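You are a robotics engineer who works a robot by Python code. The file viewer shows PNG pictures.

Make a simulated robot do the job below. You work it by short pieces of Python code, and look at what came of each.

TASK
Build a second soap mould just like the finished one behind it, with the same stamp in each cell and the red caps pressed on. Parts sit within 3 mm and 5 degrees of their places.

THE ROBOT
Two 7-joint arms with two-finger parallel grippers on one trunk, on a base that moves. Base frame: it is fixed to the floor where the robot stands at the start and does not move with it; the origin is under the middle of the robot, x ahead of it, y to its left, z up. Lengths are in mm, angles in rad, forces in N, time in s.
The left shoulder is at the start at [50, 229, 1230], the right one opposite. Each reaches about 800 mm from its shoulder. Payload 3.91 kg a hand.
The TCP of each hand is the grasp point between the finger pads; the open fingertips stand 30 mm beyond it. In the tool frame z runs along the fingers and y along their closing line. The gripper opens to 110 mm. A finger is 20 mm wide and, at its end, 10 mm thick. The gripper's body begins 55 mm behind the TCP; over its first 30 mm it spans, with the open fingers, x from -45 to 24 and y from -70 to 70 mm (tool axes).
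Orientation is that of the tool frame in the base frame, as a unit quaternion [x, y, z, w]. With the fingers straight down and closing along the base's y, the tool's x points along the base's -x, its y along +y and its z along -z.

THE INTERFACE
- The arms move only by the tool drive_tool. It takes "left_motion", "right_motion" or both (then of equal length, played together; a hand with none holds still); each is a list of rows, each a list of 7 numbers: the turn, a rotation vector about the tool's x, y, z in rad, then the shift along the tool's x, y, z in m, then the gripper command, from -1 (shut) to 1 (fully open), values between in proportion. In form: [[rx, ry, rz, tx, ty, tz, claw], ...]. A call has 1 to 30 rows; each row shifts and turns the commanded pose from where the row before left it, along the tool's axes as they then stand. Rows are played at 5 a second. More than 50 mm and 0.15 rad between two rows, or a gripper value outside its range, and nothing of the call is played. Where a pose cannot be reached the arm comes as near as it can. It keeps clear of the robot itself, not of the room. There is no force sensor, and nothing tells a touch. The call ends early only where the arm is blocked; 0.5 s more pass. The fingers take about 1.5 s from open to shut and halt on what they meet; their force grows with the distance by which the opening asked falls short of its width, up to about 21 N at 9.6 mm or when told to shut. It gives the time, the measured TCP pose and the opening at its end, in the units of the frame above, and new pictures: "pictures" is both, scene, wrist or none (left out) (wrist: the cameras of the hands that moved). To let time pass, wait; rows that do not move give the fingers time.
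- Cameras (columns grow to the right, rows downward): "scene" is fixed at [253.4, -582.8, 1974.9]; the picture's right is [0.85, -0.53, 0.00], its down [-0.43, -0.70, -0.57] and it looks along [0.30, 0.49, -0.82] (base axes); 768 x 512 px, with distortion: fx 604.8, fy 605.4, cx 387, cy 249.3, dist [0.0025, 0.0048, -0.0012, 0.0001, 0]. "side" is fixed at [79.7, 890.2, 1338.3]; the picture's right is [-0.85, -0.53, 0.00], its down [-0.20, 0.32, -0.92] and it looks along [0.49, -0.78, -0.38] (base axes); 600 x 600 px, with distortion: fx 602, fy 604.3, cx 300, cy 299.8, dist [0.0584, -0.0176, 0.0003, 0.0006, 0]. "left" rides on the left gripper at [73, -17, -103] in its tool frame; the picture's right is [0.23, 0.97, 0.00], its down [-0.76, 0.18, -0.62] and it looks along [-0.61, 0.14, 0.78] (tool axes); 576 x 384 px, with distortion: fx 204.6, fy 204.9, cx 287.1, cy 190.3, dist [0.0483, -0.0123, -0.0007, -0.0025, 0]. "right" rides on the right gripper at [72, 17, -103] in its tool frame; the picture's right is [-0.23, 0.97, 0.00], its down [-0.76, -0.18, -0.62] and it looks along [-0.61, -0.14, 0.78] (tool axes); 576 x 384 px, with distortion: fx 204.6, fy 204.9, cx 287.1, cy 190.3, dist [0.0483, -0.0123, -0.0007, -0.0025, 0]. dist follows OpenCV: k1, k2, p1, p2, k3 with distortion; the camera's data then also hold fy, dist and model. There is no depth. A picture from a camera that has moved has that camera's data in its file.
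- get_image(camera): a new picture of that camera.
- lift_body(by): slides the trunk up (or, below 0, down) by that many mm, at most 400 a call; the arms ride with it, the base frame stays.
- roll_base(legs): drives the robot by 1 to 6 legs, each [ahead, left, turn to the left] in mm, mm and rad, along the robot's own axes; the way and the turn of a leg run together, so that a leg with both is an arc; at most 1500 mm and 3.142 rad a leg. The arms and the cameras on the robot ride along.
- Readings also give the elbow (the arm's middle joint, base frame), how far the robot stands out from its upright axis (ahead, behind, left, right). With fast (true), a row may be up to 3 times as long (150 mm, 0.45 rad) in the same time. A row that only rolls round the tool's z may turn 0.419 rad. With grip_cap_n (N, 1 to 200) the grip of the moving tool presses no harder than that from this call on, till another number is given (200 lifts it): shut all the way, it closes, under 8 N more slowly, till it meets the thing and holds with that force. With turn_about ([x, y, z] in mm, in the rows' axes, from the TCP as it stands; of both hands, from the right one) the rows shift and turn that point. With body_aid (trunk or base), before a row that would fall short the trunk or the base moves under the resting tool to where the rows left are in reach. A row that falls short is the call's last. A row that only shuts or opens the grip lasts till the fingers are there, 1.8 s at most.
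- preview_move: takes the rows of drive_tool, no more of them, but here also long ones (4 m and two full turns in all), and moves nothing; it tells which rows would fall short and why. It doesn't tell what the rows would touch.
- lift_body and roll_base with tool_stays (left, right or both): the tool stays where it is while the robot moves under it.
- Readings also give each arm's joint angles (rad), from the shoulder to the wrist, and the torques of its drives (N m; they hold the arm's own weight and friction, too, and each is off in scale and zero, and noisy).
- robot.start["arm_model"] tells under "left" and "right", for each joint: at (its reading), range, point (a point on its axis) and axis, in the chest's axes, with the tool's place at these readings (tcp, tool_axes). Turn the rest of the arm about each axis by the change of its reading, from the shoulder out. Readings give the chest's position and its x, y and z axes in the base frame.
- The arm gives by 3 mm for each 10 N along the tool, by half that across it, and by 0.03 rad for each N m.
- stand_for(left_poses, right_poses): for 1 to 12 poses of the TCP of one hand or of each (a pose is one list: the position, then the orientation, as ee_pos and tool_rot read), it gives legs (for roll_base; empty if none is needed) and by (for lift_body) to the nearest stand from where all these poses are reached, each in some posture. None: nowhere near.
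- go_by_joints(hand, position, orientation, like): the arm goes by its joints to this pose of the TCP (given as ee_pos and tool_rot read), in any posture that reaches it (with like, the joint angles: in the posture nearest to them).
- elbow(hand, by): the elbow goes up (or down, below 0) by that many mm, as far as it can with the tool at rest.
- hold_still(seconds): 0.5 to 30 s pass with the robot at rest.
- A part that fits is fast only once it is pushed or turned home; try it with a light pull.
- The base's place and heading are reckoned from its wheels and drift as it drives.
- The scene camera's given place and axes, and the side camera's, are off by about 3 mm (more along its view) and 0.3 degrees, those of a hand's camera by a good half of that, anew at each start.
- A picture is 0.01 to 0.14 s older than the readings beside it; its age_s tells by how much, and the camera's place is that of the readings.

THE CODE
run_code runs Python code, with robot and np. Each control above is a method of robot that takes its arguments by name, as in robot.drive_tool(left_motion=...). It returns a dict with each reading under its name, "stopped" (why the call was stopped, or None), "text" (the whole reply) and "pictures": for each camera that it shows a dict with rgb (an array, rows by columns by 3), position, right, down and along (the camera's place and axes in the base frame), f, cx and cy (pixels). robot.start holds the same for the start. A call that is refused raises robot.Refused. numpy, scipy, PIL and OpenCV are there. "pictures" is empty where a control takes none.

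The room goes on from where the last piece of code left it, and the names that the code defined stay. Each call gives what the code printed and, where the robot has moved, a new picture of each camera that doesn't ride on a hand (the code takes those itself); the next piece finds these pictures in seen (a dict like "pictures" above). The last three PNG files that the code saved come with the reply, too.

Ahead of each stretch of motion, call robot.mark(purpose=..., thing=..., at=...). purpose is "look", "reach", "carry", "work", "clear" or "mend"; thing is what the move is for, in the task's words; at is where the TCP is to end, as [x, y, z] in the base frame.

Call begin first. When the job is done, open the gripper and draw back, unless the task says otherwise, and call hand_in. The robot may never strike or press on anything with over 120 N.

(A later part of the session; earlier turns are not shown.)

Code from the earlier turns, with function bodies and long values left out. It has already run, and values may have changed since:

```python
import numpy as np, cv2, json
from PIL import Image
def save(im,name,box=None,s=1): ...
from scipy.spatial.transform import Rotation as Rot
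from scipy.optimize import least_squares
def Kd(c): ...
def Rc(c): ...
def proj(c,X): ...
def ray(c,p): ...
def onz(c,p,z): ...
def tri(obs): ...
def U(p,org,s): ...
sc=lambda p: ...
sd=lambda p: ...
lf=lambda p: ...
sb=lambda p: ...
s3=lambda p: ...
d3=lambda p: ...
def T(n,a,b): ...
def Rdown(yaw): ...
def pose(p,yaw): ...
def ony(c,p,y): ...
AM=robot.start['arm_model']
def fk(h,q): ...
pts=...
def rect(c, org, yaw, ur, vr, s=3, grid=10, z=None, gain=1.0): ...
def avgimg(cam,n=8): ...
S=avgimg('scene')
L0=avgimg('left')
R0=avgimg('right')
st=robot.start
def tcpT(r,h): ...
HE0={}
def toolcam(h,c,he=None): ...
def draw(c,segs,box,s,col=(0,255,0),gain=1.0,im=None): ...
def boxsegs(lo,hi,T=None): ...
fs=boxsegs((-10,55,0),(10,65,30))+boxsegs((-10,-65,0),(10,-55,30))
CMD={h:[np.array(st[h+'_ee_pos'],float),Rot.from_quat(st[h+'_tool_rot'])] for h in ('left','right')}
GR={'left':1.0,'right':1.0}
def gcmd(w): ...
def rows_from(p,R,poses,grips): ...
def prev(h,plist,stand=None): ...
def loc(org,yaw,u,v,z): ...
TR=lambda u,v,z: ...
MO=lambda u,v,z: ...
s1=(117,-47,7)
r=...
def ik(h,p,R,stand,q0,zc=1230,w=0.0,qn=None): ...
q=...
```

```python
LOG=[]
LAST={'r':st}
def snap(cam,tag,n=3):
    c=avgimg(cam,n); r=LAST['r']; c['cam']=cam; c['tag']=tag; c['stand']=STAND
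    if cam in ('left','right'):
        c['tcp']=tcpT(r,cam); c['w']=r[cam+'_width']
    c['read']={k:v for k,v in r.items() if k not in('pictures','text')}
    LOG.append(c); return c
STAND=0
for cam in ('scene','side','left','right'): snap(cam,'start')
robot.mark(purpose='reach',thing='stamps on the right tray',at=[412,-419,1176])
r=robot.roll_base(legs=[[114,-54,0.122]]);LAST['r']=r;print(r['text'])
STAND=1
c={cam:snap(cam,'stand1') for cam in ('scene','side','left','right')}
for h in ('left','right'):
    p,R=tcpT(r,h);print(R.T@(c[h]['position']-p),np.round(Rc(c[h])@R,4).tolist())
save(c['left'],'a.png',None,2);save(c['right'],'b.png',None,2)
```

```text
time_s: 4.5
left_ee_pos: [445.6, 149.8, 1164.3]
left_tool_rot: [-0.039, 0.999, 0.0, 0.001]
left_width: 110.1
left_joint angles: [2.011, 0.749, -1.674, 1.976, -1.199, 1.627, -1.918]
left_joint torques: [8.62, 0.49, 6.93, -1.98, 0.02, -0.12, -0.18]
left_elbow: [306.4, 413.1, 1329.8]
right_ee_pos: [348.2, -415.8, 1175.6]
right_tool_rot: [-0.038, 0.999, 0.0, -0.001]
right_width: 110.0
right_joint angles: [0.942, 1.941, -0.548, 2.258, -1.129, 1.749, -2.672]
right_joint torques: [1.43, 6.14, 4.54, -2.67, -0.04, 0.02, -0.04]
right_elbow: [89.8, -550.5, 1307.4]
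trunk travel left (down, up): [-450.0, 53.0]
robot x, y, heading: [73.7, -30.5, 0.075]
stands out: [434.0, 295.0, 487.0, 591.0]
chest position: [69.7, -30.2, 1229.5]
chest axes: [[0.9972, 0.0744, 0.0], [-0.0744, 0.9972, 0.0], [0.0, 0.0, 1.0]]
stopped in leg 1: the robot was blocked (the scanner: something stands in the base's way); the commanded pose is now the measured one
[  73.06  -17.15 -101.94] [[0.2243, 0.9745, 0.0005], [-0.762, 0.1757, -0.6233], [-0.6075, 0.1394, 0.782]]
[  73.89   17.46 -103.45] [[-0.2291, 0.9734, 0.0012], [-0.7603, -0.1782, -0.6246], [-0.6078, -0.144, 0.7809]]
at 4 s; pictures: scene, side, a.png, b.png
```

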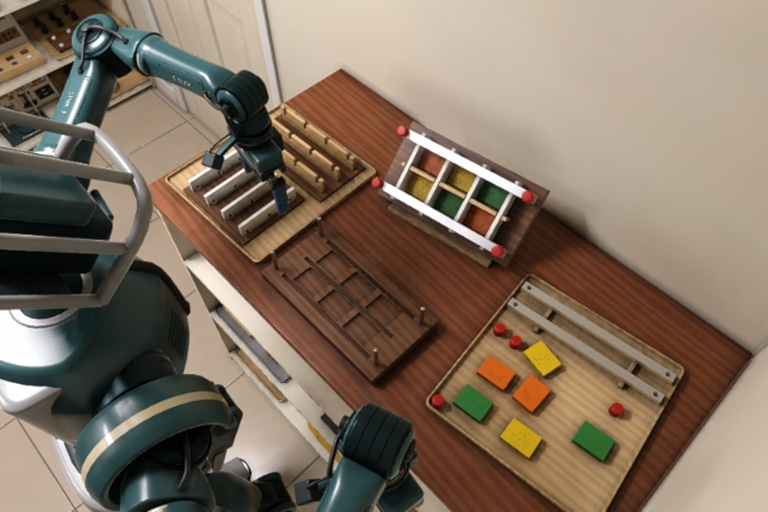

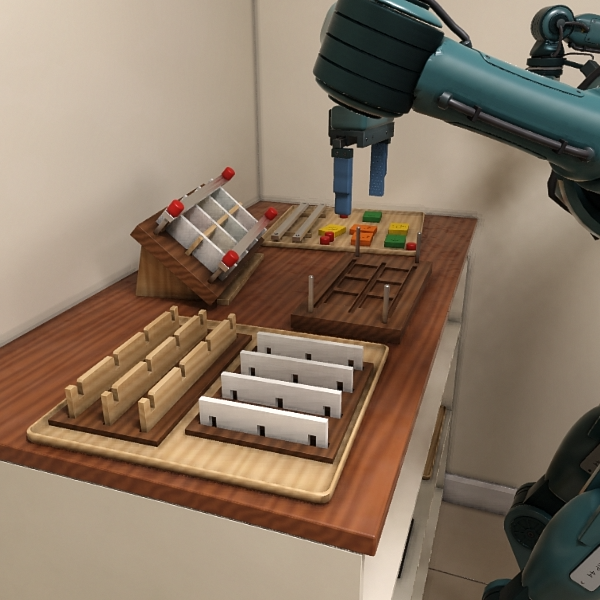

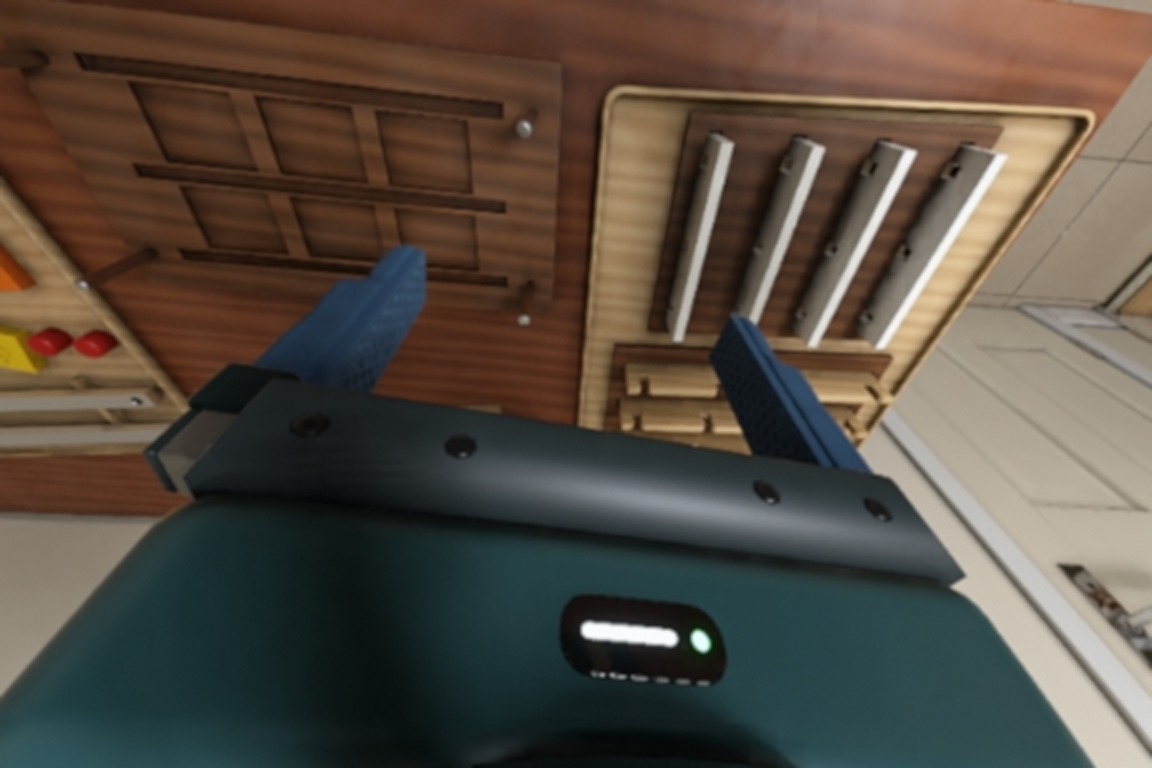

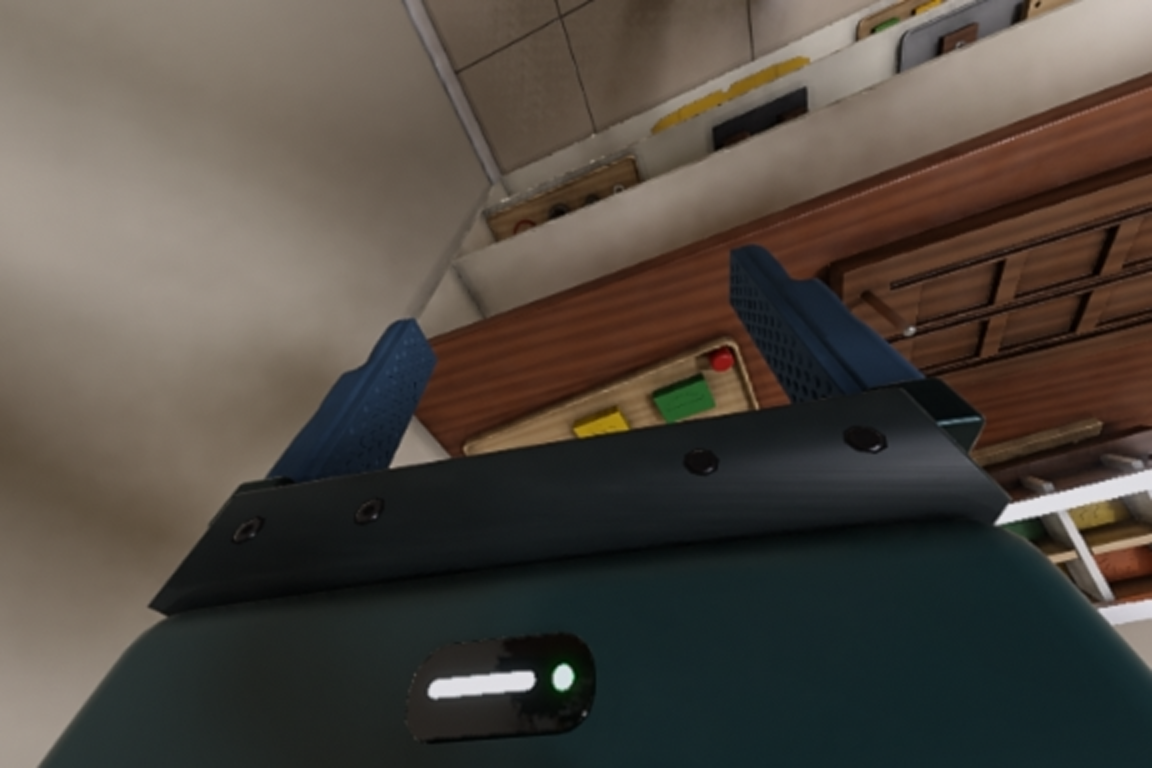

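```python
from scipy.spatial.transform import Slerp
for h in CMD: CMD[h]=[np.array(r[h+'_ee_pos'],float),Rot.from_quat(r[h+'_tool_rot'])]
def RR(y): return Rdown(y) if np.isscalar(y) else y
def dense(h,wps,blend=40):
    Ps=[CMD[h][0]]+[np.array(w[0],float) for w in wps];Rs=[CMD[h][1]]+[RR(w[1]) for w in wps]
    n=len(Ps);L=[max(np.linalg.norm(Ps[i+1]-Ps[i]),1e-6) for i in range(n-1)]
    def at(i,f): return Ps[i]+f*(Ps[i+1]-Ps[i]),Rs[i]*Rot.from_rotvec(f*(Rs[i].inv()*Rs[i+1]).as_rotvec())
    b=[0]+[(wps[i-1][2] if len(wps[i-1])>2 else blend) for i in range(1,n-1)]+[0]
    fa=[min(b[i]/L[i],0.5 if i<n-2 else 0.9) if 0<i else 0 for i in range(n-1)]
    fb=[min(b[i+1]/L[i],0.5 if i>0 else 0.9) if i<n-2 else 0 for i in range(n-1)]
    out=[]
    for i in range(n-1):
        for f in np.linspace(fa[i],1-fb[i],30): out.append(at(i,f))
        if i<n-2:
            A=at(i,1-fb[i]);C=at(i+1,fa[i+1]);B=(Ps[i+1],Rs[i+1])
            ra=(B[1].inv()*A[1]).as_rotvec();rc=(B[1].inv()*C[1]).as_rotvec()
            for s in np.linspace(0,1,22)[1:-1]:
                out.append(((1-s)**2*A[0]+2*s*(1-s)*B[0]+s*s*C[0],B[1]*Rot.from_rotvec((1-s)**2*ra+s*s*rc)))
    return out
def timed(out,v=44,w=0.135,N=None,r0=2.0,r1=2.5):
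    d=np.array([max(np.linalg.norm(b[0]-a[0])/v,(a[1].inv()*b[1]).magnitude()/w) for a,b in zip(out[:-1],out[1:])])
    s=np.concatenate([[0],np.cumsum(d+1e-9)]);Tt=s[-1]
    def prof(n):
        k=np.arange(n)+.5;return np.minimum(1,np.minimum(k/r0,(n-k)/r1))
    n=1
    while prof(n).sum()<Tt: n+=1
    if N: n=max(n,N)
    c=np.cumsum(prof(n));c=c/c[-1]*Tt;res=[]
    for x in c:
        i=min(np.searchsorted(s,x,'right')-1,len(out)-2);f=np.clip((x-s[i])/(s[i+1]-s[i]),0,1);a,b=out[i],out[i+1]
        res.append((a[0]+f*(b[0]-a[0]),a[1]*Rot.from_rotvec(f*(a[1].inv()*b[1]).as_rotvec())))
    res[-1]=out[-1];return res
def plan(h,wps,v=44,grip=None,gfrom=0.0,N=None,blend=40,**k):
    ps=timed(dense(h,wps,blend),v,N=N,**k);n=len(ps)
    gs=[GR[h] if (grip is None or i<gfrom*n) else gcmd(grip) for i in range(n)]
    return ps,gs
def hold(h,n,grip=None,pose=None):
    return [pose or (CMD[h][0],CMD[h][1])]*n,[GR[h] if grip is None else gcmd(grip)]*n
def yawof(R):
    x=R.apply([0,1,0]);return np.degrees(np.arctan2(-x[0],x[1]))
def report(r,hs):
    if r['stopped']: print('STOPPED',r['stopped'])
    for h in hs:
        p=np.array(r[h+'_ee_pos']);R=Rot.from_quat(r[h+'_tool_rot'])
        print(h,'t',r['time_s'],'pos',p,'err',p-CMD[h][0],'roterr(deg)',np.degrees((R*CMD[h][1].inv()).as_rotvec()),'yaw %.2f'%yawof(R),'w',r[h+'_width'],'\n   q',r[h+'_joint angles'],'el',r[h+'_elbow'],'chest',r['chest position'],'\n   tq',r[h+'_joint torques'])
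def play(check=True,dry=False,**kw):
    hs=[h for h in ('left','right') if h in kw];pl={h:kw.pop(h) for h in hs}
    n=max(len(pl[h][0]) for h in hs)
    rows={}
    for h in hs:
        ps,gs=pl[h];ps=list(ps)+[ps[-1]]*(n-len(ps));gs=list(gs)+[gs[-1]]*(n-len(gs));pl[h]=(ps,gs)
        rows[h]=rows_from(*CMD[h],ps,gs)
    if check or dry:
        t=robot.preview_move(**{h+'_motion':rows[h][:30] for h in hs})['text']
        if dry or 'every row is in reach' not in t:
            print('PREVIEW',n,t);return None
    for a in range(0,n,30):
        r=robot.drive_tool(**{h+'_motion':rows[h][a:a+30] for h in hs},**kw);LAST['r']=r
        e=min(a+30,n)-1
        for h in hs: CMD[h]=[np.array(pl[h][0][e][0],float),pl[h][0][e][1]];GR[h]=pl[h][1][e]
        if r['stopped'] or 'short' in r['text']: print(r['text']);break
    report(r,hs);return r
o1=TR(-7,103,1012)
pr=plan('right',[((520,-370,1130),-35),(o1,-71)],grip=60,blend=120)
pl_=plan('left',[((560,365,1085),104)],grip=40,N=len(pr[0]))
print(len(pr[0]),len(pl_[0]))
robot.mark(purpose='reach',thing='orange stamp (the left hand goes over the long dividers)',at=o1.tolist())
r=play(right=pr,left=pl_)
if r:
    c={cam:snap(cam,'hover o1') for cam in ('scene','side','left','right')}
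    print(r['text'])
    save(c['left'],'a.png',None,2);save(c['right'],'b.png',None,2)
```

```text
12 16
left t 8.2 pos [ 562.4  364.2 1084.8] err [ 2.4 -0.8 -0.2] roterr(deg) [-0.2   0.3   0.06] yaw 104.06 w 39.7 
   q [1.901, 0.934, -1.925, 1.417, -1.361, 1.52, -0.96] el [280.6, 453.4, 1285.5] chest [70.6, -30.7, 1228.7] 
   tq [10.08, -0.06, 7.73, -0.87, 0.05, -0.12, -0.15]
right t 8.2 pos [ 660.8 -306.  1012.6] err [ 0.95 -1.11  0.6 ] roterr(deg) [ 0.03 -0.16 -0.04] yaw -71.04 w 59.7 
   q [1.26, 0.717, -1.105, 1.206, -1.885, 1.721, -1.419] el [385.1, -429.5, 1163.9] chest [70.6, -30.7, 1228.7] 
   tq [12.97, 2.09, 5.23, 1.1, -0.05, 0.0, -0.02]
time_s: 8.2
left_ee_pos: [562.4, 364.2, 1084.8]
left_tool_rot: [0.788, -0.615, -0.001, 0.003]
left_width: 39.7
left_joint angles: [1.901, 0.934, -1.925, 1.417, -1.361, 1.52, -0.96]
left_joint torques: [10.08, -0.06, 7.73, -0.87, 0.05, -0.12, -0.15]
left_elbow: [280.6, 453.4, 1285.5]
right_ee_pos: [660.8, -306.0, 1012.6]
right_tool_rot: [0.581, 0.814, 0.001, 0.001]
right_width: 59.7
right_joint angles: [1.26, 0.717, -1.105, 1.206, -1.885, 1.721, -1.419]
right_joint torques: [12.97, 2.09, 5.23, 1.1, -0.05, 0.0, -0.02]
right_elbow: [385.1, -429.5, 1163.9]
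left joints allow a turn about the tool's z of: [1.92, -4.014]
right joints allow a turn about the tool's z of: [4.538, -1.571]
trunk travel left (down, up): [-450.0, 53.0]
robot x, y, heading: [73.7, -30.5, 0.075]
stands out: [627.0, 295.0, 533.0, 489.0]
chest position: [70.6, -30.7, 1228.7]
chest axes: [[0.9972, 0.0744, 0.0], [-0.0744, 0.9972, 0.0], [0.0, 0.0, 1.0]]
at 8 s; pictures: scene, side, a.png, b.png
```

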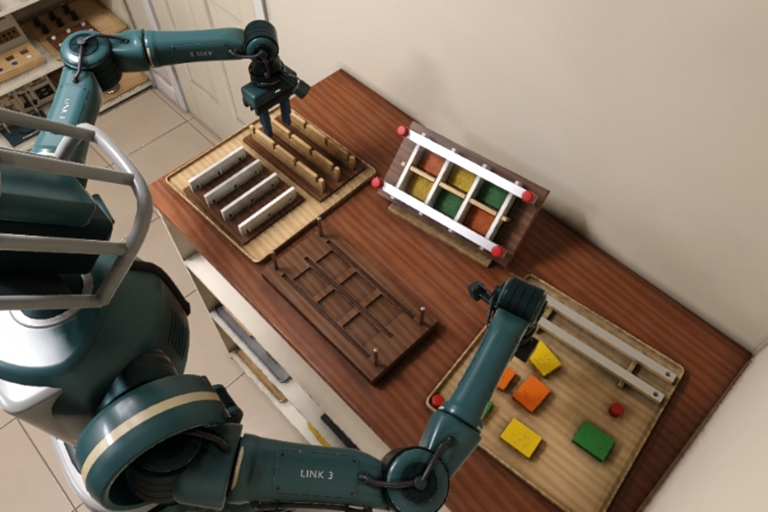

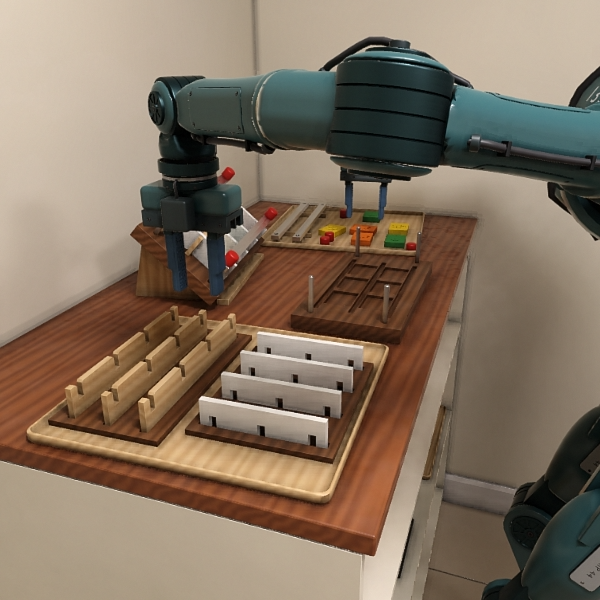

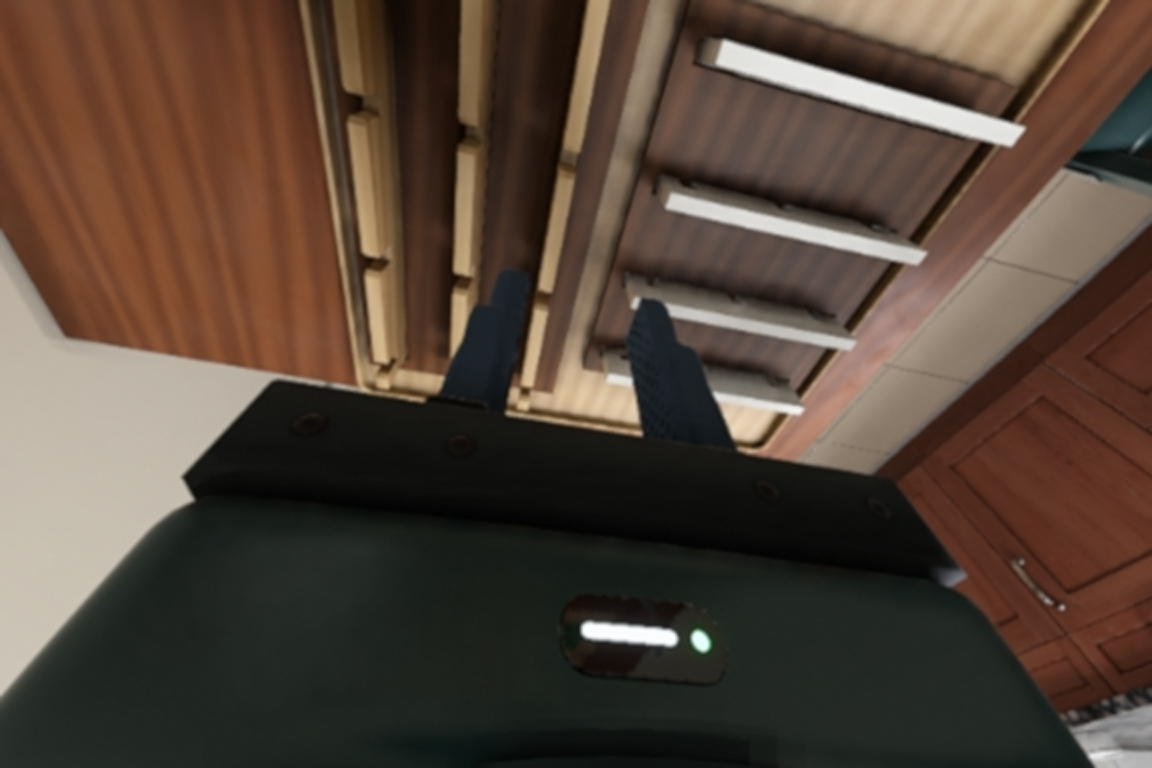

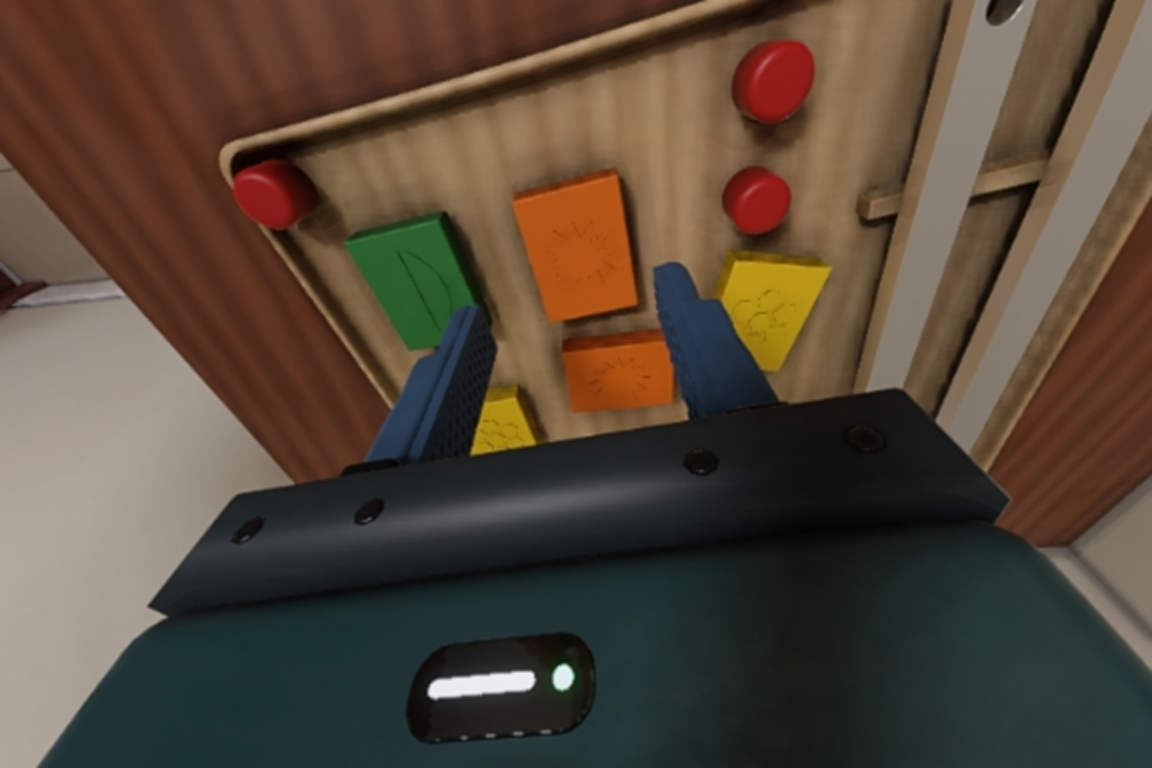

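```python
src=r'''
from scipy.ndimage import map_coordinates
NOM={'left':(np.array([73.,-17.2,-103]),np.array([[0.2274,0.9738,0],[-0.7614,0.1775,-0.6235],[-0.6072,0.1418,0.7818]])),
     'right':(np.array([73.,17.2,-103]),np.array([[-0.2274,0.9738,0],[-0.7614,-0.1775,-0.6235],[-0.6072,-0.1418,0.7818]]))}
for h in NOM:
    u,_,vt=np.linalg.svd(NOM[h][1]);NOM[h]=(NOM[h][0],u@vt)
BODY={'right':np.array([(146,605),(236,480),(905,382),(1014,498),(1006,520),(1152,680),(1152,768),(30,768),(160,615)])/2,
      'left':np.array([(180,478),(272,375),(893,470),(970,578),(1100,768),(0,768),(0,708),(190,498)])/2}
def rv(v): return cv2.Rodrigues(np.array(v,float))[0]
def rz(a): c,s=np.cos(a),np.sin(a);return np.array([[c,-s,0],[s,c,0],[0,0,1.]])
def addp(n,v,s): PV[n]=np.array(v,float);PM[n]=np.array(v,float);PS[n]=np.ones(len(v))*np.array(s,float)
def meas_tcp(c):
    h=c['cam'];p,R=c['tcp'];R2=Rc(c).T@NOM[h][1];Rm=Rot.from_matrix([R,R2]).mean().as_matrix()
    p2=c['position']-Rm@NOM[h][0];return (p+p2)/2,Rm
def tcp_w(c,V):
    p,R=c['m'];d=V['v%d'%c['id']];p=p+d[:3];R=rv(d[3:]/1000)@R
    s=V['stand%d'%c['stand']];Z=rz(s[2]/1000);o=np.array([500.,0,0])
    return Z@(p-o)+o+[s[0],s[1],0],Z@R
def cam_w(c,V=None):
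    V=V or PV;h=c['cam'];d={k:c[k] for k in('f','fy','cx','cy','dist','rgb')}
    if h in NOM:
        p,R=tcp_w(c,V);e=V['he_'+h];d['position']=p+R@(NOM[h][0]+e[:3]);M=rv(e[3:]/1000)@NOM[h][1]@R.T
    else:
        e=V[h];d['position']=c['position']+e[:3];M=rv(e[3:]/1000)@Rc(c)
    d['right'],d['down'],d['along']=M;return d
def obj_T(o,c,V):
    v=V[o['p']]
    if o.get('held'):
        p,R=tcp_w(c,V);return p+R@v[:3],R@rv(v[3:]/1000)@np.diag([-1.,1,-1])@rz(np.radians(o.get('a0',90)))
    if o.get('on'):
        p,R=obj_T(OBJ[o['on']],c,V);return p+R@v[:3],R@rv(v[3:]/1000)@rz(np.radians(o.get('a0',0)))
    return v[:3],rz(np.radians(v[3]))
def rectE(u0,u1,v0,v1,z,pol=0):
    C=[(u0,v0,z),(u1,v0,z),(u1,v1,z),(u0,v1,z)];return [(C[i],C[(i+1)%4],pol) for i in range(4)]
def circE(u,v,z,r,n=12,pol=0):
    r=r*1.02;a=np.linspace(0,2*np.pi,n+1);C=[(u+r*np.cos(t),v+r*np.sin(t),z) for t in a];return [(C[i],C[i+1],pol) for i in range(n)]
def cylE(u,v,z0,z1,r,eye):
    d=np.array([eye[0]-u,eye[1]-v]);D_=np.linalg.norm(d)
    if D_<3*r: D_=3*r
    a=np.arctan2(d[1],d[0]);b=np.arccos(r/D_)
    return [((u+r*np.cos(t),v+r*np.sin(t),z0),(u+r*np.cos(t),v+r*np.sin(t),z1),0) for t in(a+b,a-b)]
def geom(k,V,eye):
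    # local frame: u across, v along the long axis, z up, origin on top. returns edges, occluding boxes
    E=[];B=[]
    if k=='plate':
        gu,gl,gw,pv,pl,pw,sv,sh,sr=V['d_plate']
        for i in(-1,0,1): E+=rectE(i*gu-gw/2,i*gu+gw/2,-gl/2,gl/2,0,1)
        for i in(-.5,.5):
            for j in(-1,0,1): E+=rectE(i*gu-pw/2,i*gu+pw/2,j*pv-pl/2,j*pv+pl/2,0,1)
        for i in(-1,1):
            for j in(-1,1):
                E+=cylE(i*gu,j*sv,4,sh-4,sr,eye);B.append(((i*gu-sr,j*sv-sr,0.5),(i*gu+sr,j*sv+sr,sh),'post'))
    elif k=='stamp':
        w,l,h=V['d_stamp'];E=rectE(-w/2,w/2,-l/2,l/2,0);B=[((-w/2,-l/2,-h),(w/2,l/2,0),'')]
    elif k=='bar':
        w,l,h,hv,hr=V['d_bar'];E=rectE(-w/2,w/2,-l/2,l/2,0)+circE(0,hv,0,hr)+circE(0,-hv,0,hr);B=[((-w/2,-l/2,-h),(w/2,l/2,0),'')]
    elif k=='cap':
        r,h=V['d_cap'];E=cylE(0,0,-h+3,-3,r,eye);B=[((-r*.9,-r*.9,-h),(r*.9,r*.9,0),'post')]
    elif k=='long':
        w,l,h,sp,sw,sd=V['d_long'];x=[-l/2]+[j*sp+s*sw/2 for j in(-1.5,-.5,.5,1.5) for s in(-1,1)]+[l/2]
        for a,b in zip(x[::2],x[1::2]): E+=rectE(-w/2,w/2,a,b,0,-1);B.append(((-w/2,a,-h),(w/2,b,0),''))
        B.append(((-w/2,-l/2,-h),(w/2,l/2,-sd),''))
    elif k=='white':
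        w,l,h=V['d_white'];E=rectE(-w/2,w/2,-l/2,l/2,0,-1);B=[((-w/2,-l/2,-h),(w/2,l/2,0),'')]
    return E,B
def edges_w(n,c,V,cw):
    o=OBJ[n];p,R=obj_T(o,c,V);E,B=geom(o['k'],V,R.T@(cw['position']-p))
    A=np.array([e[0] for e in E])@R.T+p;Bb=np.array([e[1] for e in E])@R.T+p
    return A,Bb,np.array([e[2] for e in E]),[(p,R,np.array(b[0]),np.array(b[1]),b[2],n) for b in B]
def fingerboxes(c,V):
    p,R=tcp_w(c,V);w=c['w']/2;out=[]
    for s in(-1,1):
        for lo,hi in(((-11.5,w-.5,3),(11.5,w+11,31)),((-13,w-.5,-55),(13,w+20,5)),((-20,w-15,-60),(20,w+22,-42))):
            lo=np.array(lo,float);hi=np.array(hi,float)
            if s<0: lo[1],hi[1]=-hi[1],-lo[1]
            out.append((p,R,lo,hi,'f','f'))
    return out
def hidden(X,eye,boxes,own,m=1.0):
    hid=np.zeros(len(X),bool)
    for p,R,lo,hi,tg,n in boxes:
        if n==own: mm=-0.6 if tg!='post' else -1.4
        else: mm=m
        o=R.T@(eye-p);d=(X-eye)@R;d[np.abs(d)<1e-9]=1e-9
        t0=(lo-mm-o)/d;t1=(hi+mm-o)/d;a=np.minimum(t0,t1).max(1);b=np.maximum(t0,t1).min(1)
        hid|=(a<b)&(b>0)&(a<1)
    return hid
def samples(c,n,step=4):
    cw=cam_w(c);boxes=[]
    for m in c['objs']: boxes+=edges_w(m,c,PV,cw)[3]
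    if c['cam'] in NOM: boxes+=fingerboxes(c,PV)
    A,B,pol,_=edges_w(n,c,PV,cw);idx=[];fr=[]
    al=np.array(cw['along'])
    for i in range(len(A)):
        za,zb=(A[i]-cw['position'])@al,(B[i]-cw['position'])@al
        if max(za,zb)<30: continue
        f=np.linspace(0,1,41);X=A[i]+f[:,None]*(B[i]-A[i]);Y=(X-cw['position'])@Rc(cw).T
        ok=(Y[:,2]>30)&(np.hypot(Y[:,0],Y[:,1])<1.7*Y[:,2])
        if ok.sum()<2: continue
        p=proj(cw,X[ok]);s=np.concatenate([[0],np.cumsum(np.linalg.norm(np.diff(p,axis=0),axis=1))])
        k=max(1,int(s[-1]/step));mg=min(2.0,s[-1]/2);ss=mg+(np.arange(k)+.5)/k*(s[-1]-2*mg)
        idx+=[i]*k;fr+=list(np.interp(ss,s,f[ok]))
    if not idx: return None
    idx=np.array(idx);fr=np.array(fr);dv=B[idx]-A[idx];X=A[idx]+fr[:,None]*dv
    p=proj(cw,X);t=proj(cw,X+0.2*dv/np.linalg.norm(dv,axis=1)[:,None])-p;t/=np.linalg.norm(t,axis=1)[:,None]
    H,W=c['rgb'].shape[:2];ok=(p[:,0]>4)&(p[:,1]>4)&(p[:,0]<W-5)&(p[:,1]<H-5)&~hidden(X,cw['position'],boxes,n,1.0 if c['cam'] in NOM else 2)
    polys=list(c.get('mask',[]))+([BODY[c['cam']]] if c['cam'] in NOM else [])
    for pg in polys: ok&=np.array([cv2.pointPolygonTest(np.array(pg,np.float32),(float(a),float(b)),True)<-2 for a,b in p])
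    if not ok.any(): return None
    return idx[ok],fr[ok],p[ok],t[ok],pol[idx[ok]]
def detect(c,n,rng=3,thr=2.0):
    s=samples(c,n)
    if s is None: return None
    idx,fr,p,t,pol=s;nn=np.stack([t[:,1],-t[:,0]],1)
    ds=np.arange(-rng-1.5,rng+1.51,.25);im=c['rgb'].astype(np.float32)
    G=p[:,None,None]+ds[None,:,None,None]*nn[:,None,None]+np.array([-1.5,-.5,.5,1.5])[None,None,:,None]*t[:,None,None]
    G=G.reshape(len(p),-1,2).astype(np.float32)
    pr=cv2.remap(im,G[...,0],G[...,1],cv2.INTER_CUBIC).reshape(len(p),len(ds),4,3).mean(2)
    g=pr[:,4:]-pr[:,:-4];dd=ds[2:-2];mag=np.linalg.norm(g,axis=2)/np.sqrt(3)
    sg=g.mean(2)*(-pol[:,None]);mag=np.where(pol[:,None]!=0,np.maximum(sg,0),mag)
    pk=np.zeros_like(mag,bool);pk[:,1:-1]=(mag[:,1:-1]>=mag[:,:-2])&(mag[:,1:-1]>mag[:,2:])&(mag[:,1:-1]>thr)
    sc_=np.where(pk,np.sqrt(mag)*np.exp(-.5*(dd/(rng*.6))**2),0)*(np.abs(dd)<=rng);j=sc_.argmax(1);ii=np.arange(len(p));ok=sc_[ii,j]>0
    j=np.clip(j,1,len(dd)-2);a,b,cc=mag[ii,j-1],mag[ii,j],mag[ii,j+1]
    off=dd[j]+.25*np.clip(.5*(a-cc)/np.minimum(a-2*b+cc,-1e-6),-1,1)
    if not ok.any(): return None
    return dict(c=c,n=n,idx=idx[ok],fr=fr[ok],q=(p+off[:,None]*nn)[ok],nn=nn[ok],w=np.clip(b[ok]/8,.3,1))
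def res_edge(ob,V,cw=None):
    cw=cw or cam_w(ob['c'],V);A,B,_,_=edges_w(ob['n'],ob['c'],V,cw);i=ob['idx']
    return ((proj(cw,A[i]+ob['fr'][:,None]*(B[i]-A[i]))-ob['q'])*ob['nn']).sum(1)
def deps(c,n):
    o=OBJ[n];d={o['p'],'d_'+o['k']}
    if o.get('on'): d.add(OBJ[o['on']]['p'])
    return d|({'he_'+c['cam'],'v%d'%c['id'],'stand%d'%c['stand']} if c['cam'] in NOM else {c['cam']})
def solve(obs,free,extra=(),sig=0.6,it=5,verbose=False):
    # obs: edge sets; extra: (function of V -> normalised residuals, names it depends on)
    blocks=[((lambda V,ob=ob:res_edge(ob,V)*ob['w']/sig),deps(ob['c'],ob['n']),True) for ob in obs]+[(f,set(d),False) for f,d in extra]
    free=[f for f in dict.fromkeys(free) if any(f in b[1] for b in blocks)]
    off={};N=0
    for f in free: off[f]=N;N+=len(PV[f])
    for _ in range(it):
        H=np.zeros((N,N));g=np.zeros(N)
        for f in free:
            s=slice(off[f],off[f]+len(PV[f]));H[s,s]+=np.diag(1/PS[f]**2);g[s]+=(PV[f]-PM[f])/PS[f]**2
        for fn,d,rob in blocks:
            fs=[f for f in free if f in d]
            if not fs: continue
            r0=fn(PV);J=[];ix=[]
            for f in fs:
                for i in range(len(PV[f])):
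                    V=dict(PV);V[f]=PV[f].copy();V[f][i]+=1e-2;J.append((fn(V)-r0)/1e-2);ix.append(off[f]+i)
            J=np.array(J).T;w=1/(1+(r0/0.9)**2) if rob else np.ones(len(r0))
            H[np.ix_(ix,ix)]+=J.T@(J*w[:,None]);g[ix]+=J.T@(w*r0)
        dx=-np.linalg.solve(H,g)
        for f in free: PV[f]=PV[f]+dx[off[f]:off[f]+len(PV[f])]
        if np.abs(dx).max()<.02: break
    C=np.sqrt(np.diag(np.linalg.inv(H)))
    for f in free: SD[f]=C[off[f]:off[f]+len(PV[f])]
def addview(c,objs,fit=None,sp=0.6,sr=1.5):
    c['id']=[i for i,x in enumerate(LOG) if x is c][0];c['objs']=list(objs);c['fit']=list(fit if fit is not None else objs)
    if c['cam'] in NOM: c['m']=meas_tcp(c);addp('v%d'%c['id'],[0]*6,[sp]*3+[sr]*3)
    return c
def getobs(views,rng): return [o for o in (detect(c,n,rng) for c in views for n in c['fit']) if o is not None]
def stats(obs):
    d={}
    for o in obs: d.setdefault((o['c']['id'],o['c']['cam']),[]).append('%s:%d/%.2f'%(o['n'],len(o['idx']),np.median(np.abs(res_edge(o,PV)))))
    for k,v in d.items(): print(k,' '.join(v))
def overlay(c,name,box=None,s=3,gain=1.3,obs=(),full=False):
    H,W=c['rgb'].shape[:2];box=np.array(box if box is not None else (0,0,W,H));cw=cam_w(c);im=draw(cw,[],box,s,gain=gain)
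    for n in c['fit']:
        if full:
            A,B,_,_=edges_w(n,c,PV,cw);draw(cw,list(zip(A,B)),box,s,im=im);continue
        sm=samples(c,n,5)
        if sm is None: continue
        for p,t in zip(sm[2],sm[3]):
            a=((p-t*.9-box[:2]+.5)*s-.5)*16;b=((p+t*.9-box[:2]+.5)*s-.5)*16
            cv2.line(im,tuple(np.round(a).astype(int).tolist()),tuple(np.round(b).astype(int).tolist()),(0,255,255),1,cv2.LINE_AA,4)
    Image.fromarray(im).save(name)
def show(*ns):
    for n in ns: print(n,PV[n],'+-',SD.get(n))
'''
PV={};PM={};PS={};SD={};OBJ={}
exec(src)
for h in NOM: addp('he_'+h,[0]*6,[2.5]*3+[6]*3)
for k in('scene','side'): addp(k,[0]*6,[4]*3+[6]*3)
addp('stand1',[0,0,0],1e-3);addp('stand0',[0,0,0],[3,3,6])
addp('d_plate',[59.4,252,9.3,73.3,59,45,145.5,60,4],[1,2,1,1,1,1,1,1,.5])
addp('d_stamp',[43,57,14],[1,1,1]);addp('d_bar',[19,318,10,145.5,5],[1,2,1,1,1]);addp('d_cap',[11,21],[1,1])
addp('d_long',[8,250,44,73.3,9.5,18],[1,3,1,1,1,1]);addp('d_white',[8,151,40],[1,3,1])
def obj(n,k,p,yaw): OBJ[n]=dict(k=k,p=n);addp(n,[*p,yaw],[8,8,6,3])
obj('plate','plate',MO(0,0,951),12.35)
for n,(u,v,a) in dict(o1=(-7,103.5,0),o2=(-1,32,-95),g1=(-81.5,102.5,0),g2=(-6,-94,0),y1=(70,53,-18.5),y2=(-80.5,4.5,0)).items(): obj(n,'stamp',TR(u,v,944.5),19+a)
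obj('b1','bar',(825.4,-349.5,952),19.15);obj('b2','bar',(873,-334,952),19.0)
for n,p in dict(cA=(720.6,-236.2),cB=(730.3,-273),cC=(539.2,-292.2),cD=(796.9,-469)).items(): obj(n,'cap',(*p,951),0)
for n,p in dict(L1=(571.4,370),L2=(617.7,382.4),L3=(663.8,394.1)).items(): obj(n,'long',(*p,975),14.3)
for n,p in dict(W1=(467.3,251),W2=(452.6,309),W3=(437.7,366.7),W4=(423.5,424.2)).items(): obj(n,'white',(*p,969.3),104.9)
ALL=list(OBJ)
for i,c in enumerate(LOG):
    addview(c,ALL)
    if c['cam'] in NOM:
        p,R=c['tcp'];print(i,c['cam'],c['tag'],R.T@(c['position']-p),np.round(Rot.from_matrix(Rc(c).T@NOM[c['cam']][1]@R.T).as_rotvec()*1000,1))
overlay(LOG[11],'a.png',(80,0,576,260),3);overlay(LOG[6],'b.png',(0,0,540,260),3);overlay(LOG[10],'c.png',(120,0,540,240),3)
```

```text
2 left start [  75.73  -17.15 -101.1 ] [0.6 0.1 0.1]
3 right start [  73.2   18.3 -103.9] [-1.1  0.1 -0.6]
6 left stand1 [  73.06  -17.15 -101.94] [-0.6  0.2 -3.1]
7 right stand1 [  73.89   17.46 -103.45] [-1.3 -1.3 -1.8]
10 left hover o1 [  73.28  -15.31 -103.14] [ 0.8  0.1 -1.6]
11 right hover o1 [  74.28   16.31 -102.59] [-2.2  1.2  1.4]
at 8 s; pictures: a.png, b.png, c.png
```

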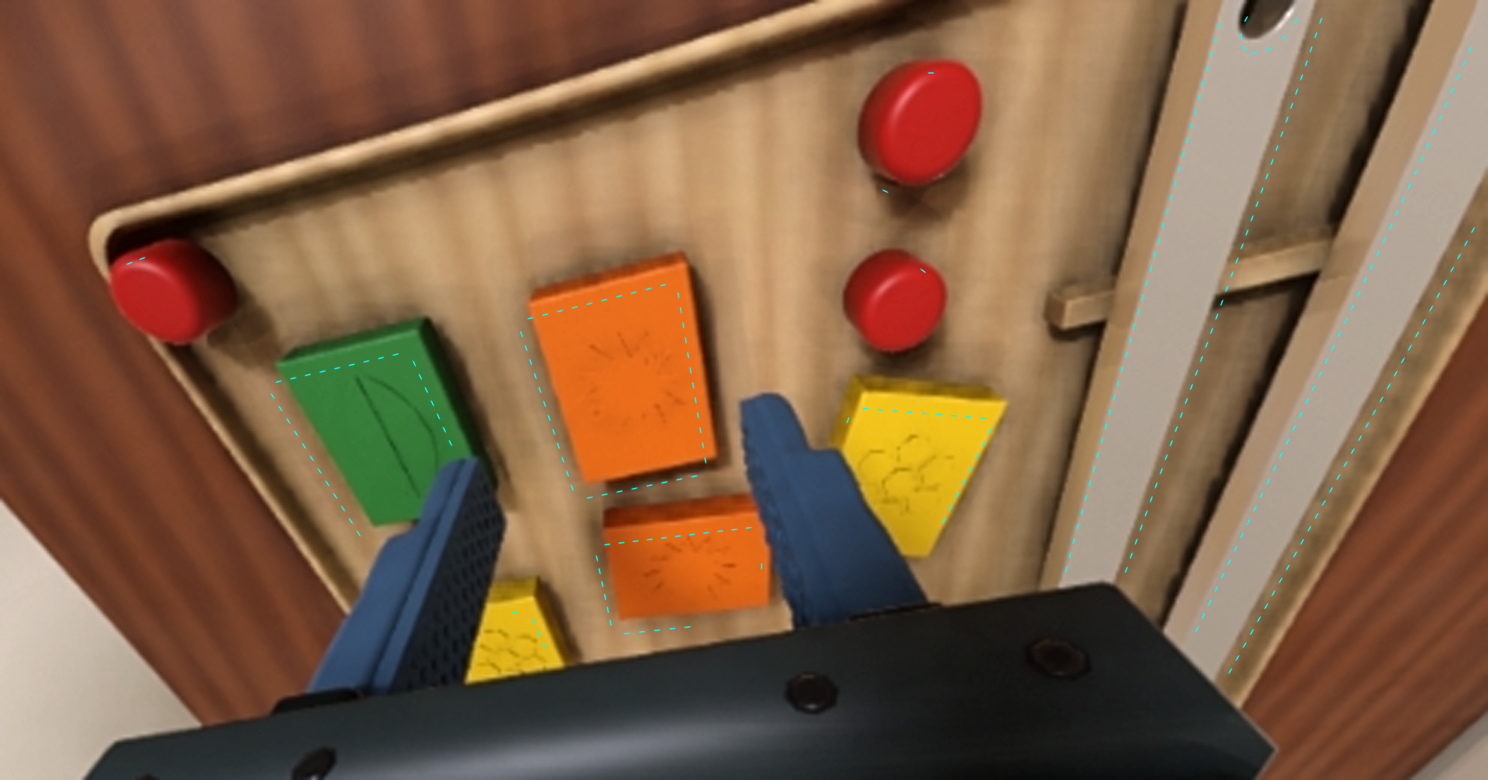

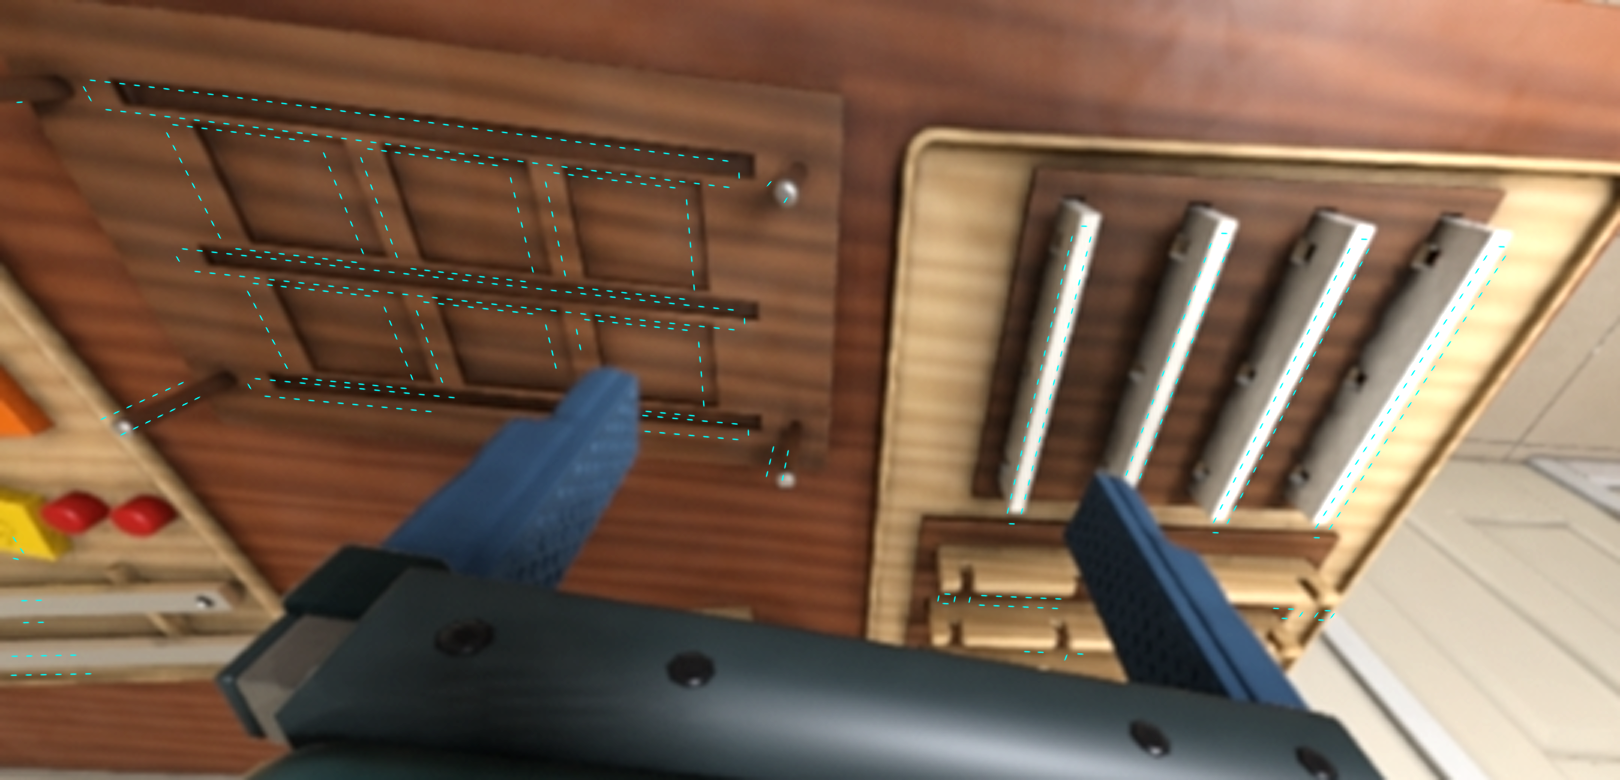

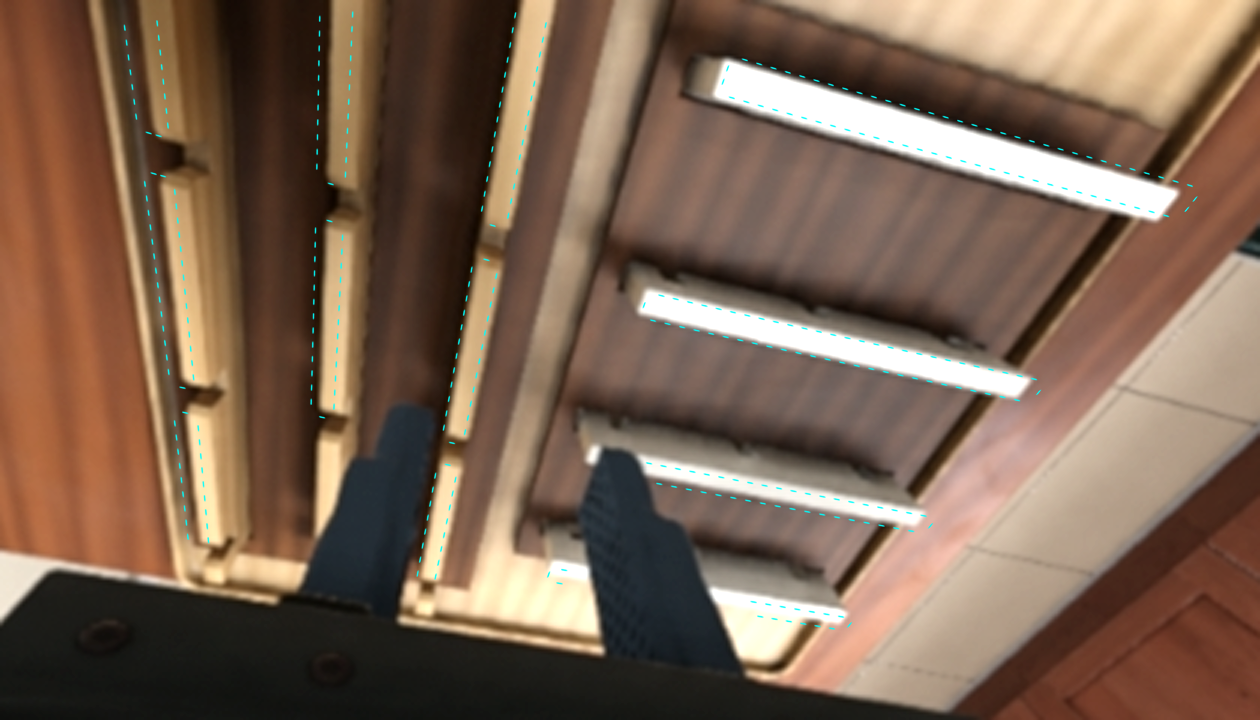

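```python
def ptobs(c,n,lp,px,s=0.8):
    def f(V):
        p,R=obj_T(OBJ[n],c,V);l=lp(V) if callable(lp) else np.array(lp,float)
        return (proj(cam_w(c,V),p+R@l)[0]-px)/s
    return f,deps(c,n)
EX=[]
sc_=lambda a,b:(lambda V:np.array([a*V['d_stamp'][0]/2,b*V['d_stamp'][1]/2,0]))
post=lambda a,b,top=1:(lambda V:np.array([a*V['d_plate'][0],b*V['d_plate'][6],(V['d_plate'][7]-1.5)*top]))
gro=lambda a,b:(lambda V:np.array([a*(V['d_plate'][0]+V['d_plate'][2]/2),b*V['d_plate'][1]/2,0]))
wend=lambda b:(lambda V:np.array([0,b*V['d_white'][1]/2,0]))
lsl=lambda j:(lambda V:np.array([0,j*V['d_long'][3],0]))
lend=lambda b:(lambda V:np.array([0,b*(V['d_long'][1]/2-5),0]))
hole=lambda b:(lambda V:np.array([0,b*V['d_bar'][3],0]))
def addpts(i,conv,L,s=0.8):
    for n,lp,px in L: EX.append(ptobs(LOG[i],n,lp,conv(px),s))
addpts(11,lambda p:U(p,(80,0),3),[('o1',sc_(-1,1),(530,304)),('o1',sc_(1,1),(685,266)),('o1',sc_(1,-1),(717,458)),('o1',sc_(-1,-1),(586,483)),('g1',sc_(-1,1),(278,363)),('g1',sc_(1,1),(413,331)),('g1',sc_(-1,-1),(372,526)),('y1',sc_(-1,1),(853,392)),('y1',sc_(1,1),(1006,402)),('y1',sc_(1,-1),(930,556)),('b1',hole(1),(1268,5))])
addpts(6,lambda p:U(p,(0,0),3),[('plate',gro(-1,-1),(108,80)),('plate',gro(-1,1),(754,154)),('plate',gro(1,1),(760,431)),('plate',gro(1,-1),(280,391)),('plate',post(-1,1),(786,193)),('plate',post(1,1),(786,480)),('plate',post(1,-1),(122,427)),('W1',wend(1),(1091,213)),('W1',wend(-1),(1017,513)),('W4',wend(1),(1498,231)),('W4',wend(-1),(1321,525)),('b1',hole(1),(205,602))])
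addpts(10,lambda p:U(p,(120,0),3),[('W1',wend(-1),(718,79)),('W1',wend(1),(1170,204)),('W2',wend(-1),(643,302)),('W2',wend(1),(1026,387)),('W3',wend(1),(922,518)),('W4',wend(1),(842,616)),('W4',wend(-1),(552,569)),('L3',lsl(-.5),(174,160)),('L3',lsl(.5),(201,397)),('L2',lsl(-.5),(342,205)),('L2',lsl(.5),(333,423)),('L1',lsl(-.5),(495,243)),('L1',lsl(.5),(457,447))])
pk={'postFL':(1,1),'postNL':(-1,1),'postFR':(1,-1),'postNR':(-1,-1)}
addpts(0,sc,[('plate',post(*v),pts[k][0]) for k,v in pk.items()],.5);addpts(1,sd,[('plate',post(*v),pts[k][1]) for k,v in pk.items()],.5);addpts(2,lf,[('plate',post(*v),pts[k][2]) for k,v in pk.items()])
addpts(0,s3,[('L1',lend(-1),(858,445)),('L2',lend(-1),(936,386)),('L3',lend(-1),(1013,333)),('L1',lend(1),(510,178)),('L2',lend(1),(588,128)),('L3',lend(1),(664,79)),('W1',wend(-1),(715,485)),('W2',wend(-1),(626,415)),('W3',wend(-1),(540,348)),('W1',wend(1),(445,680)),('W2',wend(1),(357,604)),('W3',wend(1),(274,530)),('W4',wend(1),(195,458))],.6)
addpts(1,d3,[('L1',lend(-1),(693,76)),('L2',lend(-1),(599,64)),('L3',lend(-1),(509,53)),('L1',lend(1),(413,352)),('L2',lend(1),(293,330)),('L3',lend(1),(179,311)),('W1',wend(-1),(778,135)),('W2',wend(-1),(724,196)),('W3',wend(-1),(663,264)),('W4',wend(-1),(592,343)),('W1',wend(1),(1113,181)),('W2',wend(1),(1080,246)),('W3',wend(1),(1045,324)),('W4',wend(1),(999,412))],.6)
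addpts(0,sb,[('b1',hole(1),(421,177)),('b2',hole(1),(477,110)),('b1',hole(-1),(983,537)),('b2',hole(-1),(1033,457)),('g1',sc_(-1,1),(174,567)),('g1',sc_(1,1),(229,498)),('g1',sc_(1,-1),(333,573)),('o1',sc_(-1,1),(267,446)),('o1',sc_(1,1),(319,381)),('o1',sc_(1,-1),(423,453)),('y1',sc_(-1,1),(454,367)),('y1',sc_(1,1),(524,324)),('y1',sc_(1,-1),(606,414)),('y2',sc_(-1,1),(361,706)),('y2',sc_(1,1),(415,632)),('y2',sc_(1,-1),(528,713)),('g2',sc_(-1,1),(651,717)),('g2',sc_(1,1),(702,644)),('g2',sc_(1,-1),(820,728)),('o2',sc_(1,1),(564,522)),('o2',sc_(-1,1),(489,459)),('o2',sc_(-1,-1),(410,538)),('cA',(0,0,0),(358,271)),('cB',(0,0,0),(423,321)),('cC',(0,0,0),(110,558)),('cD',(0,0,0),(826,592))],.6)
addpts(1,sd,[('b1',hole(1),(286,271)),('b2',hole(1),(156,262)),('b1',hole(-1),(433,88)),('b2',hole(-1),(325,80)),('g1',sc_(-1,1),(930,316)),('g1',sc_(1,1),(808,311)),('o1',sc_(-1,1),(724,308)),('o1',sc_(1,1),(608,299)),('cA',(0,0,0),(450,283)),('cB',(0,0,0),(477,258)),('cC',(0,0,0),(968,321)),('cD',(0,0,0),(564,121))],.6)
def same(ns,i=2,s=0.15): return (lambda V:np.array([V[n][i]-V[ns[0]][i] for n in ns[1:]])/s),ns
SAME=[same(['o1','o2','g1','g2','y1','y2']),same(['L1','L2','L3']),same(['W1','W2','W3','W4']),same(['b1','b2']),same(['cA','cB','cC','cD'])]
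import time;t0=time.time()
solve([],list(PV),EX+SAME,it=6)
print(time.time()-t0,np.sqrt(np.mean(np.concatenate([f(PV) for f,_ in EX])**2)))
show(*[k for k in PV if k[0]!='v'])
```

```text
Traceback (most recent call last):
  File "code15", line 21, in <module>
    addpts(0,sc,[('plate',post(*v),pts[k][0]) for k,v in pk.items()],.5);addpts(1,sd,[('plate',post(*v),pts[k][1]) for k,v in pk.items()],.5);addpts(2,lf,[('plate',post(*v),pts[k][2]) for k,v in pk.items()])
                                   ~~~^^^
IndexError: only integers, slices (`:`), ellipsis (`...`), numpy.newaxis (`None`) and integer or boolean arrays are valid indices
at 8 s; pictures: none, as the robot has not moved
```

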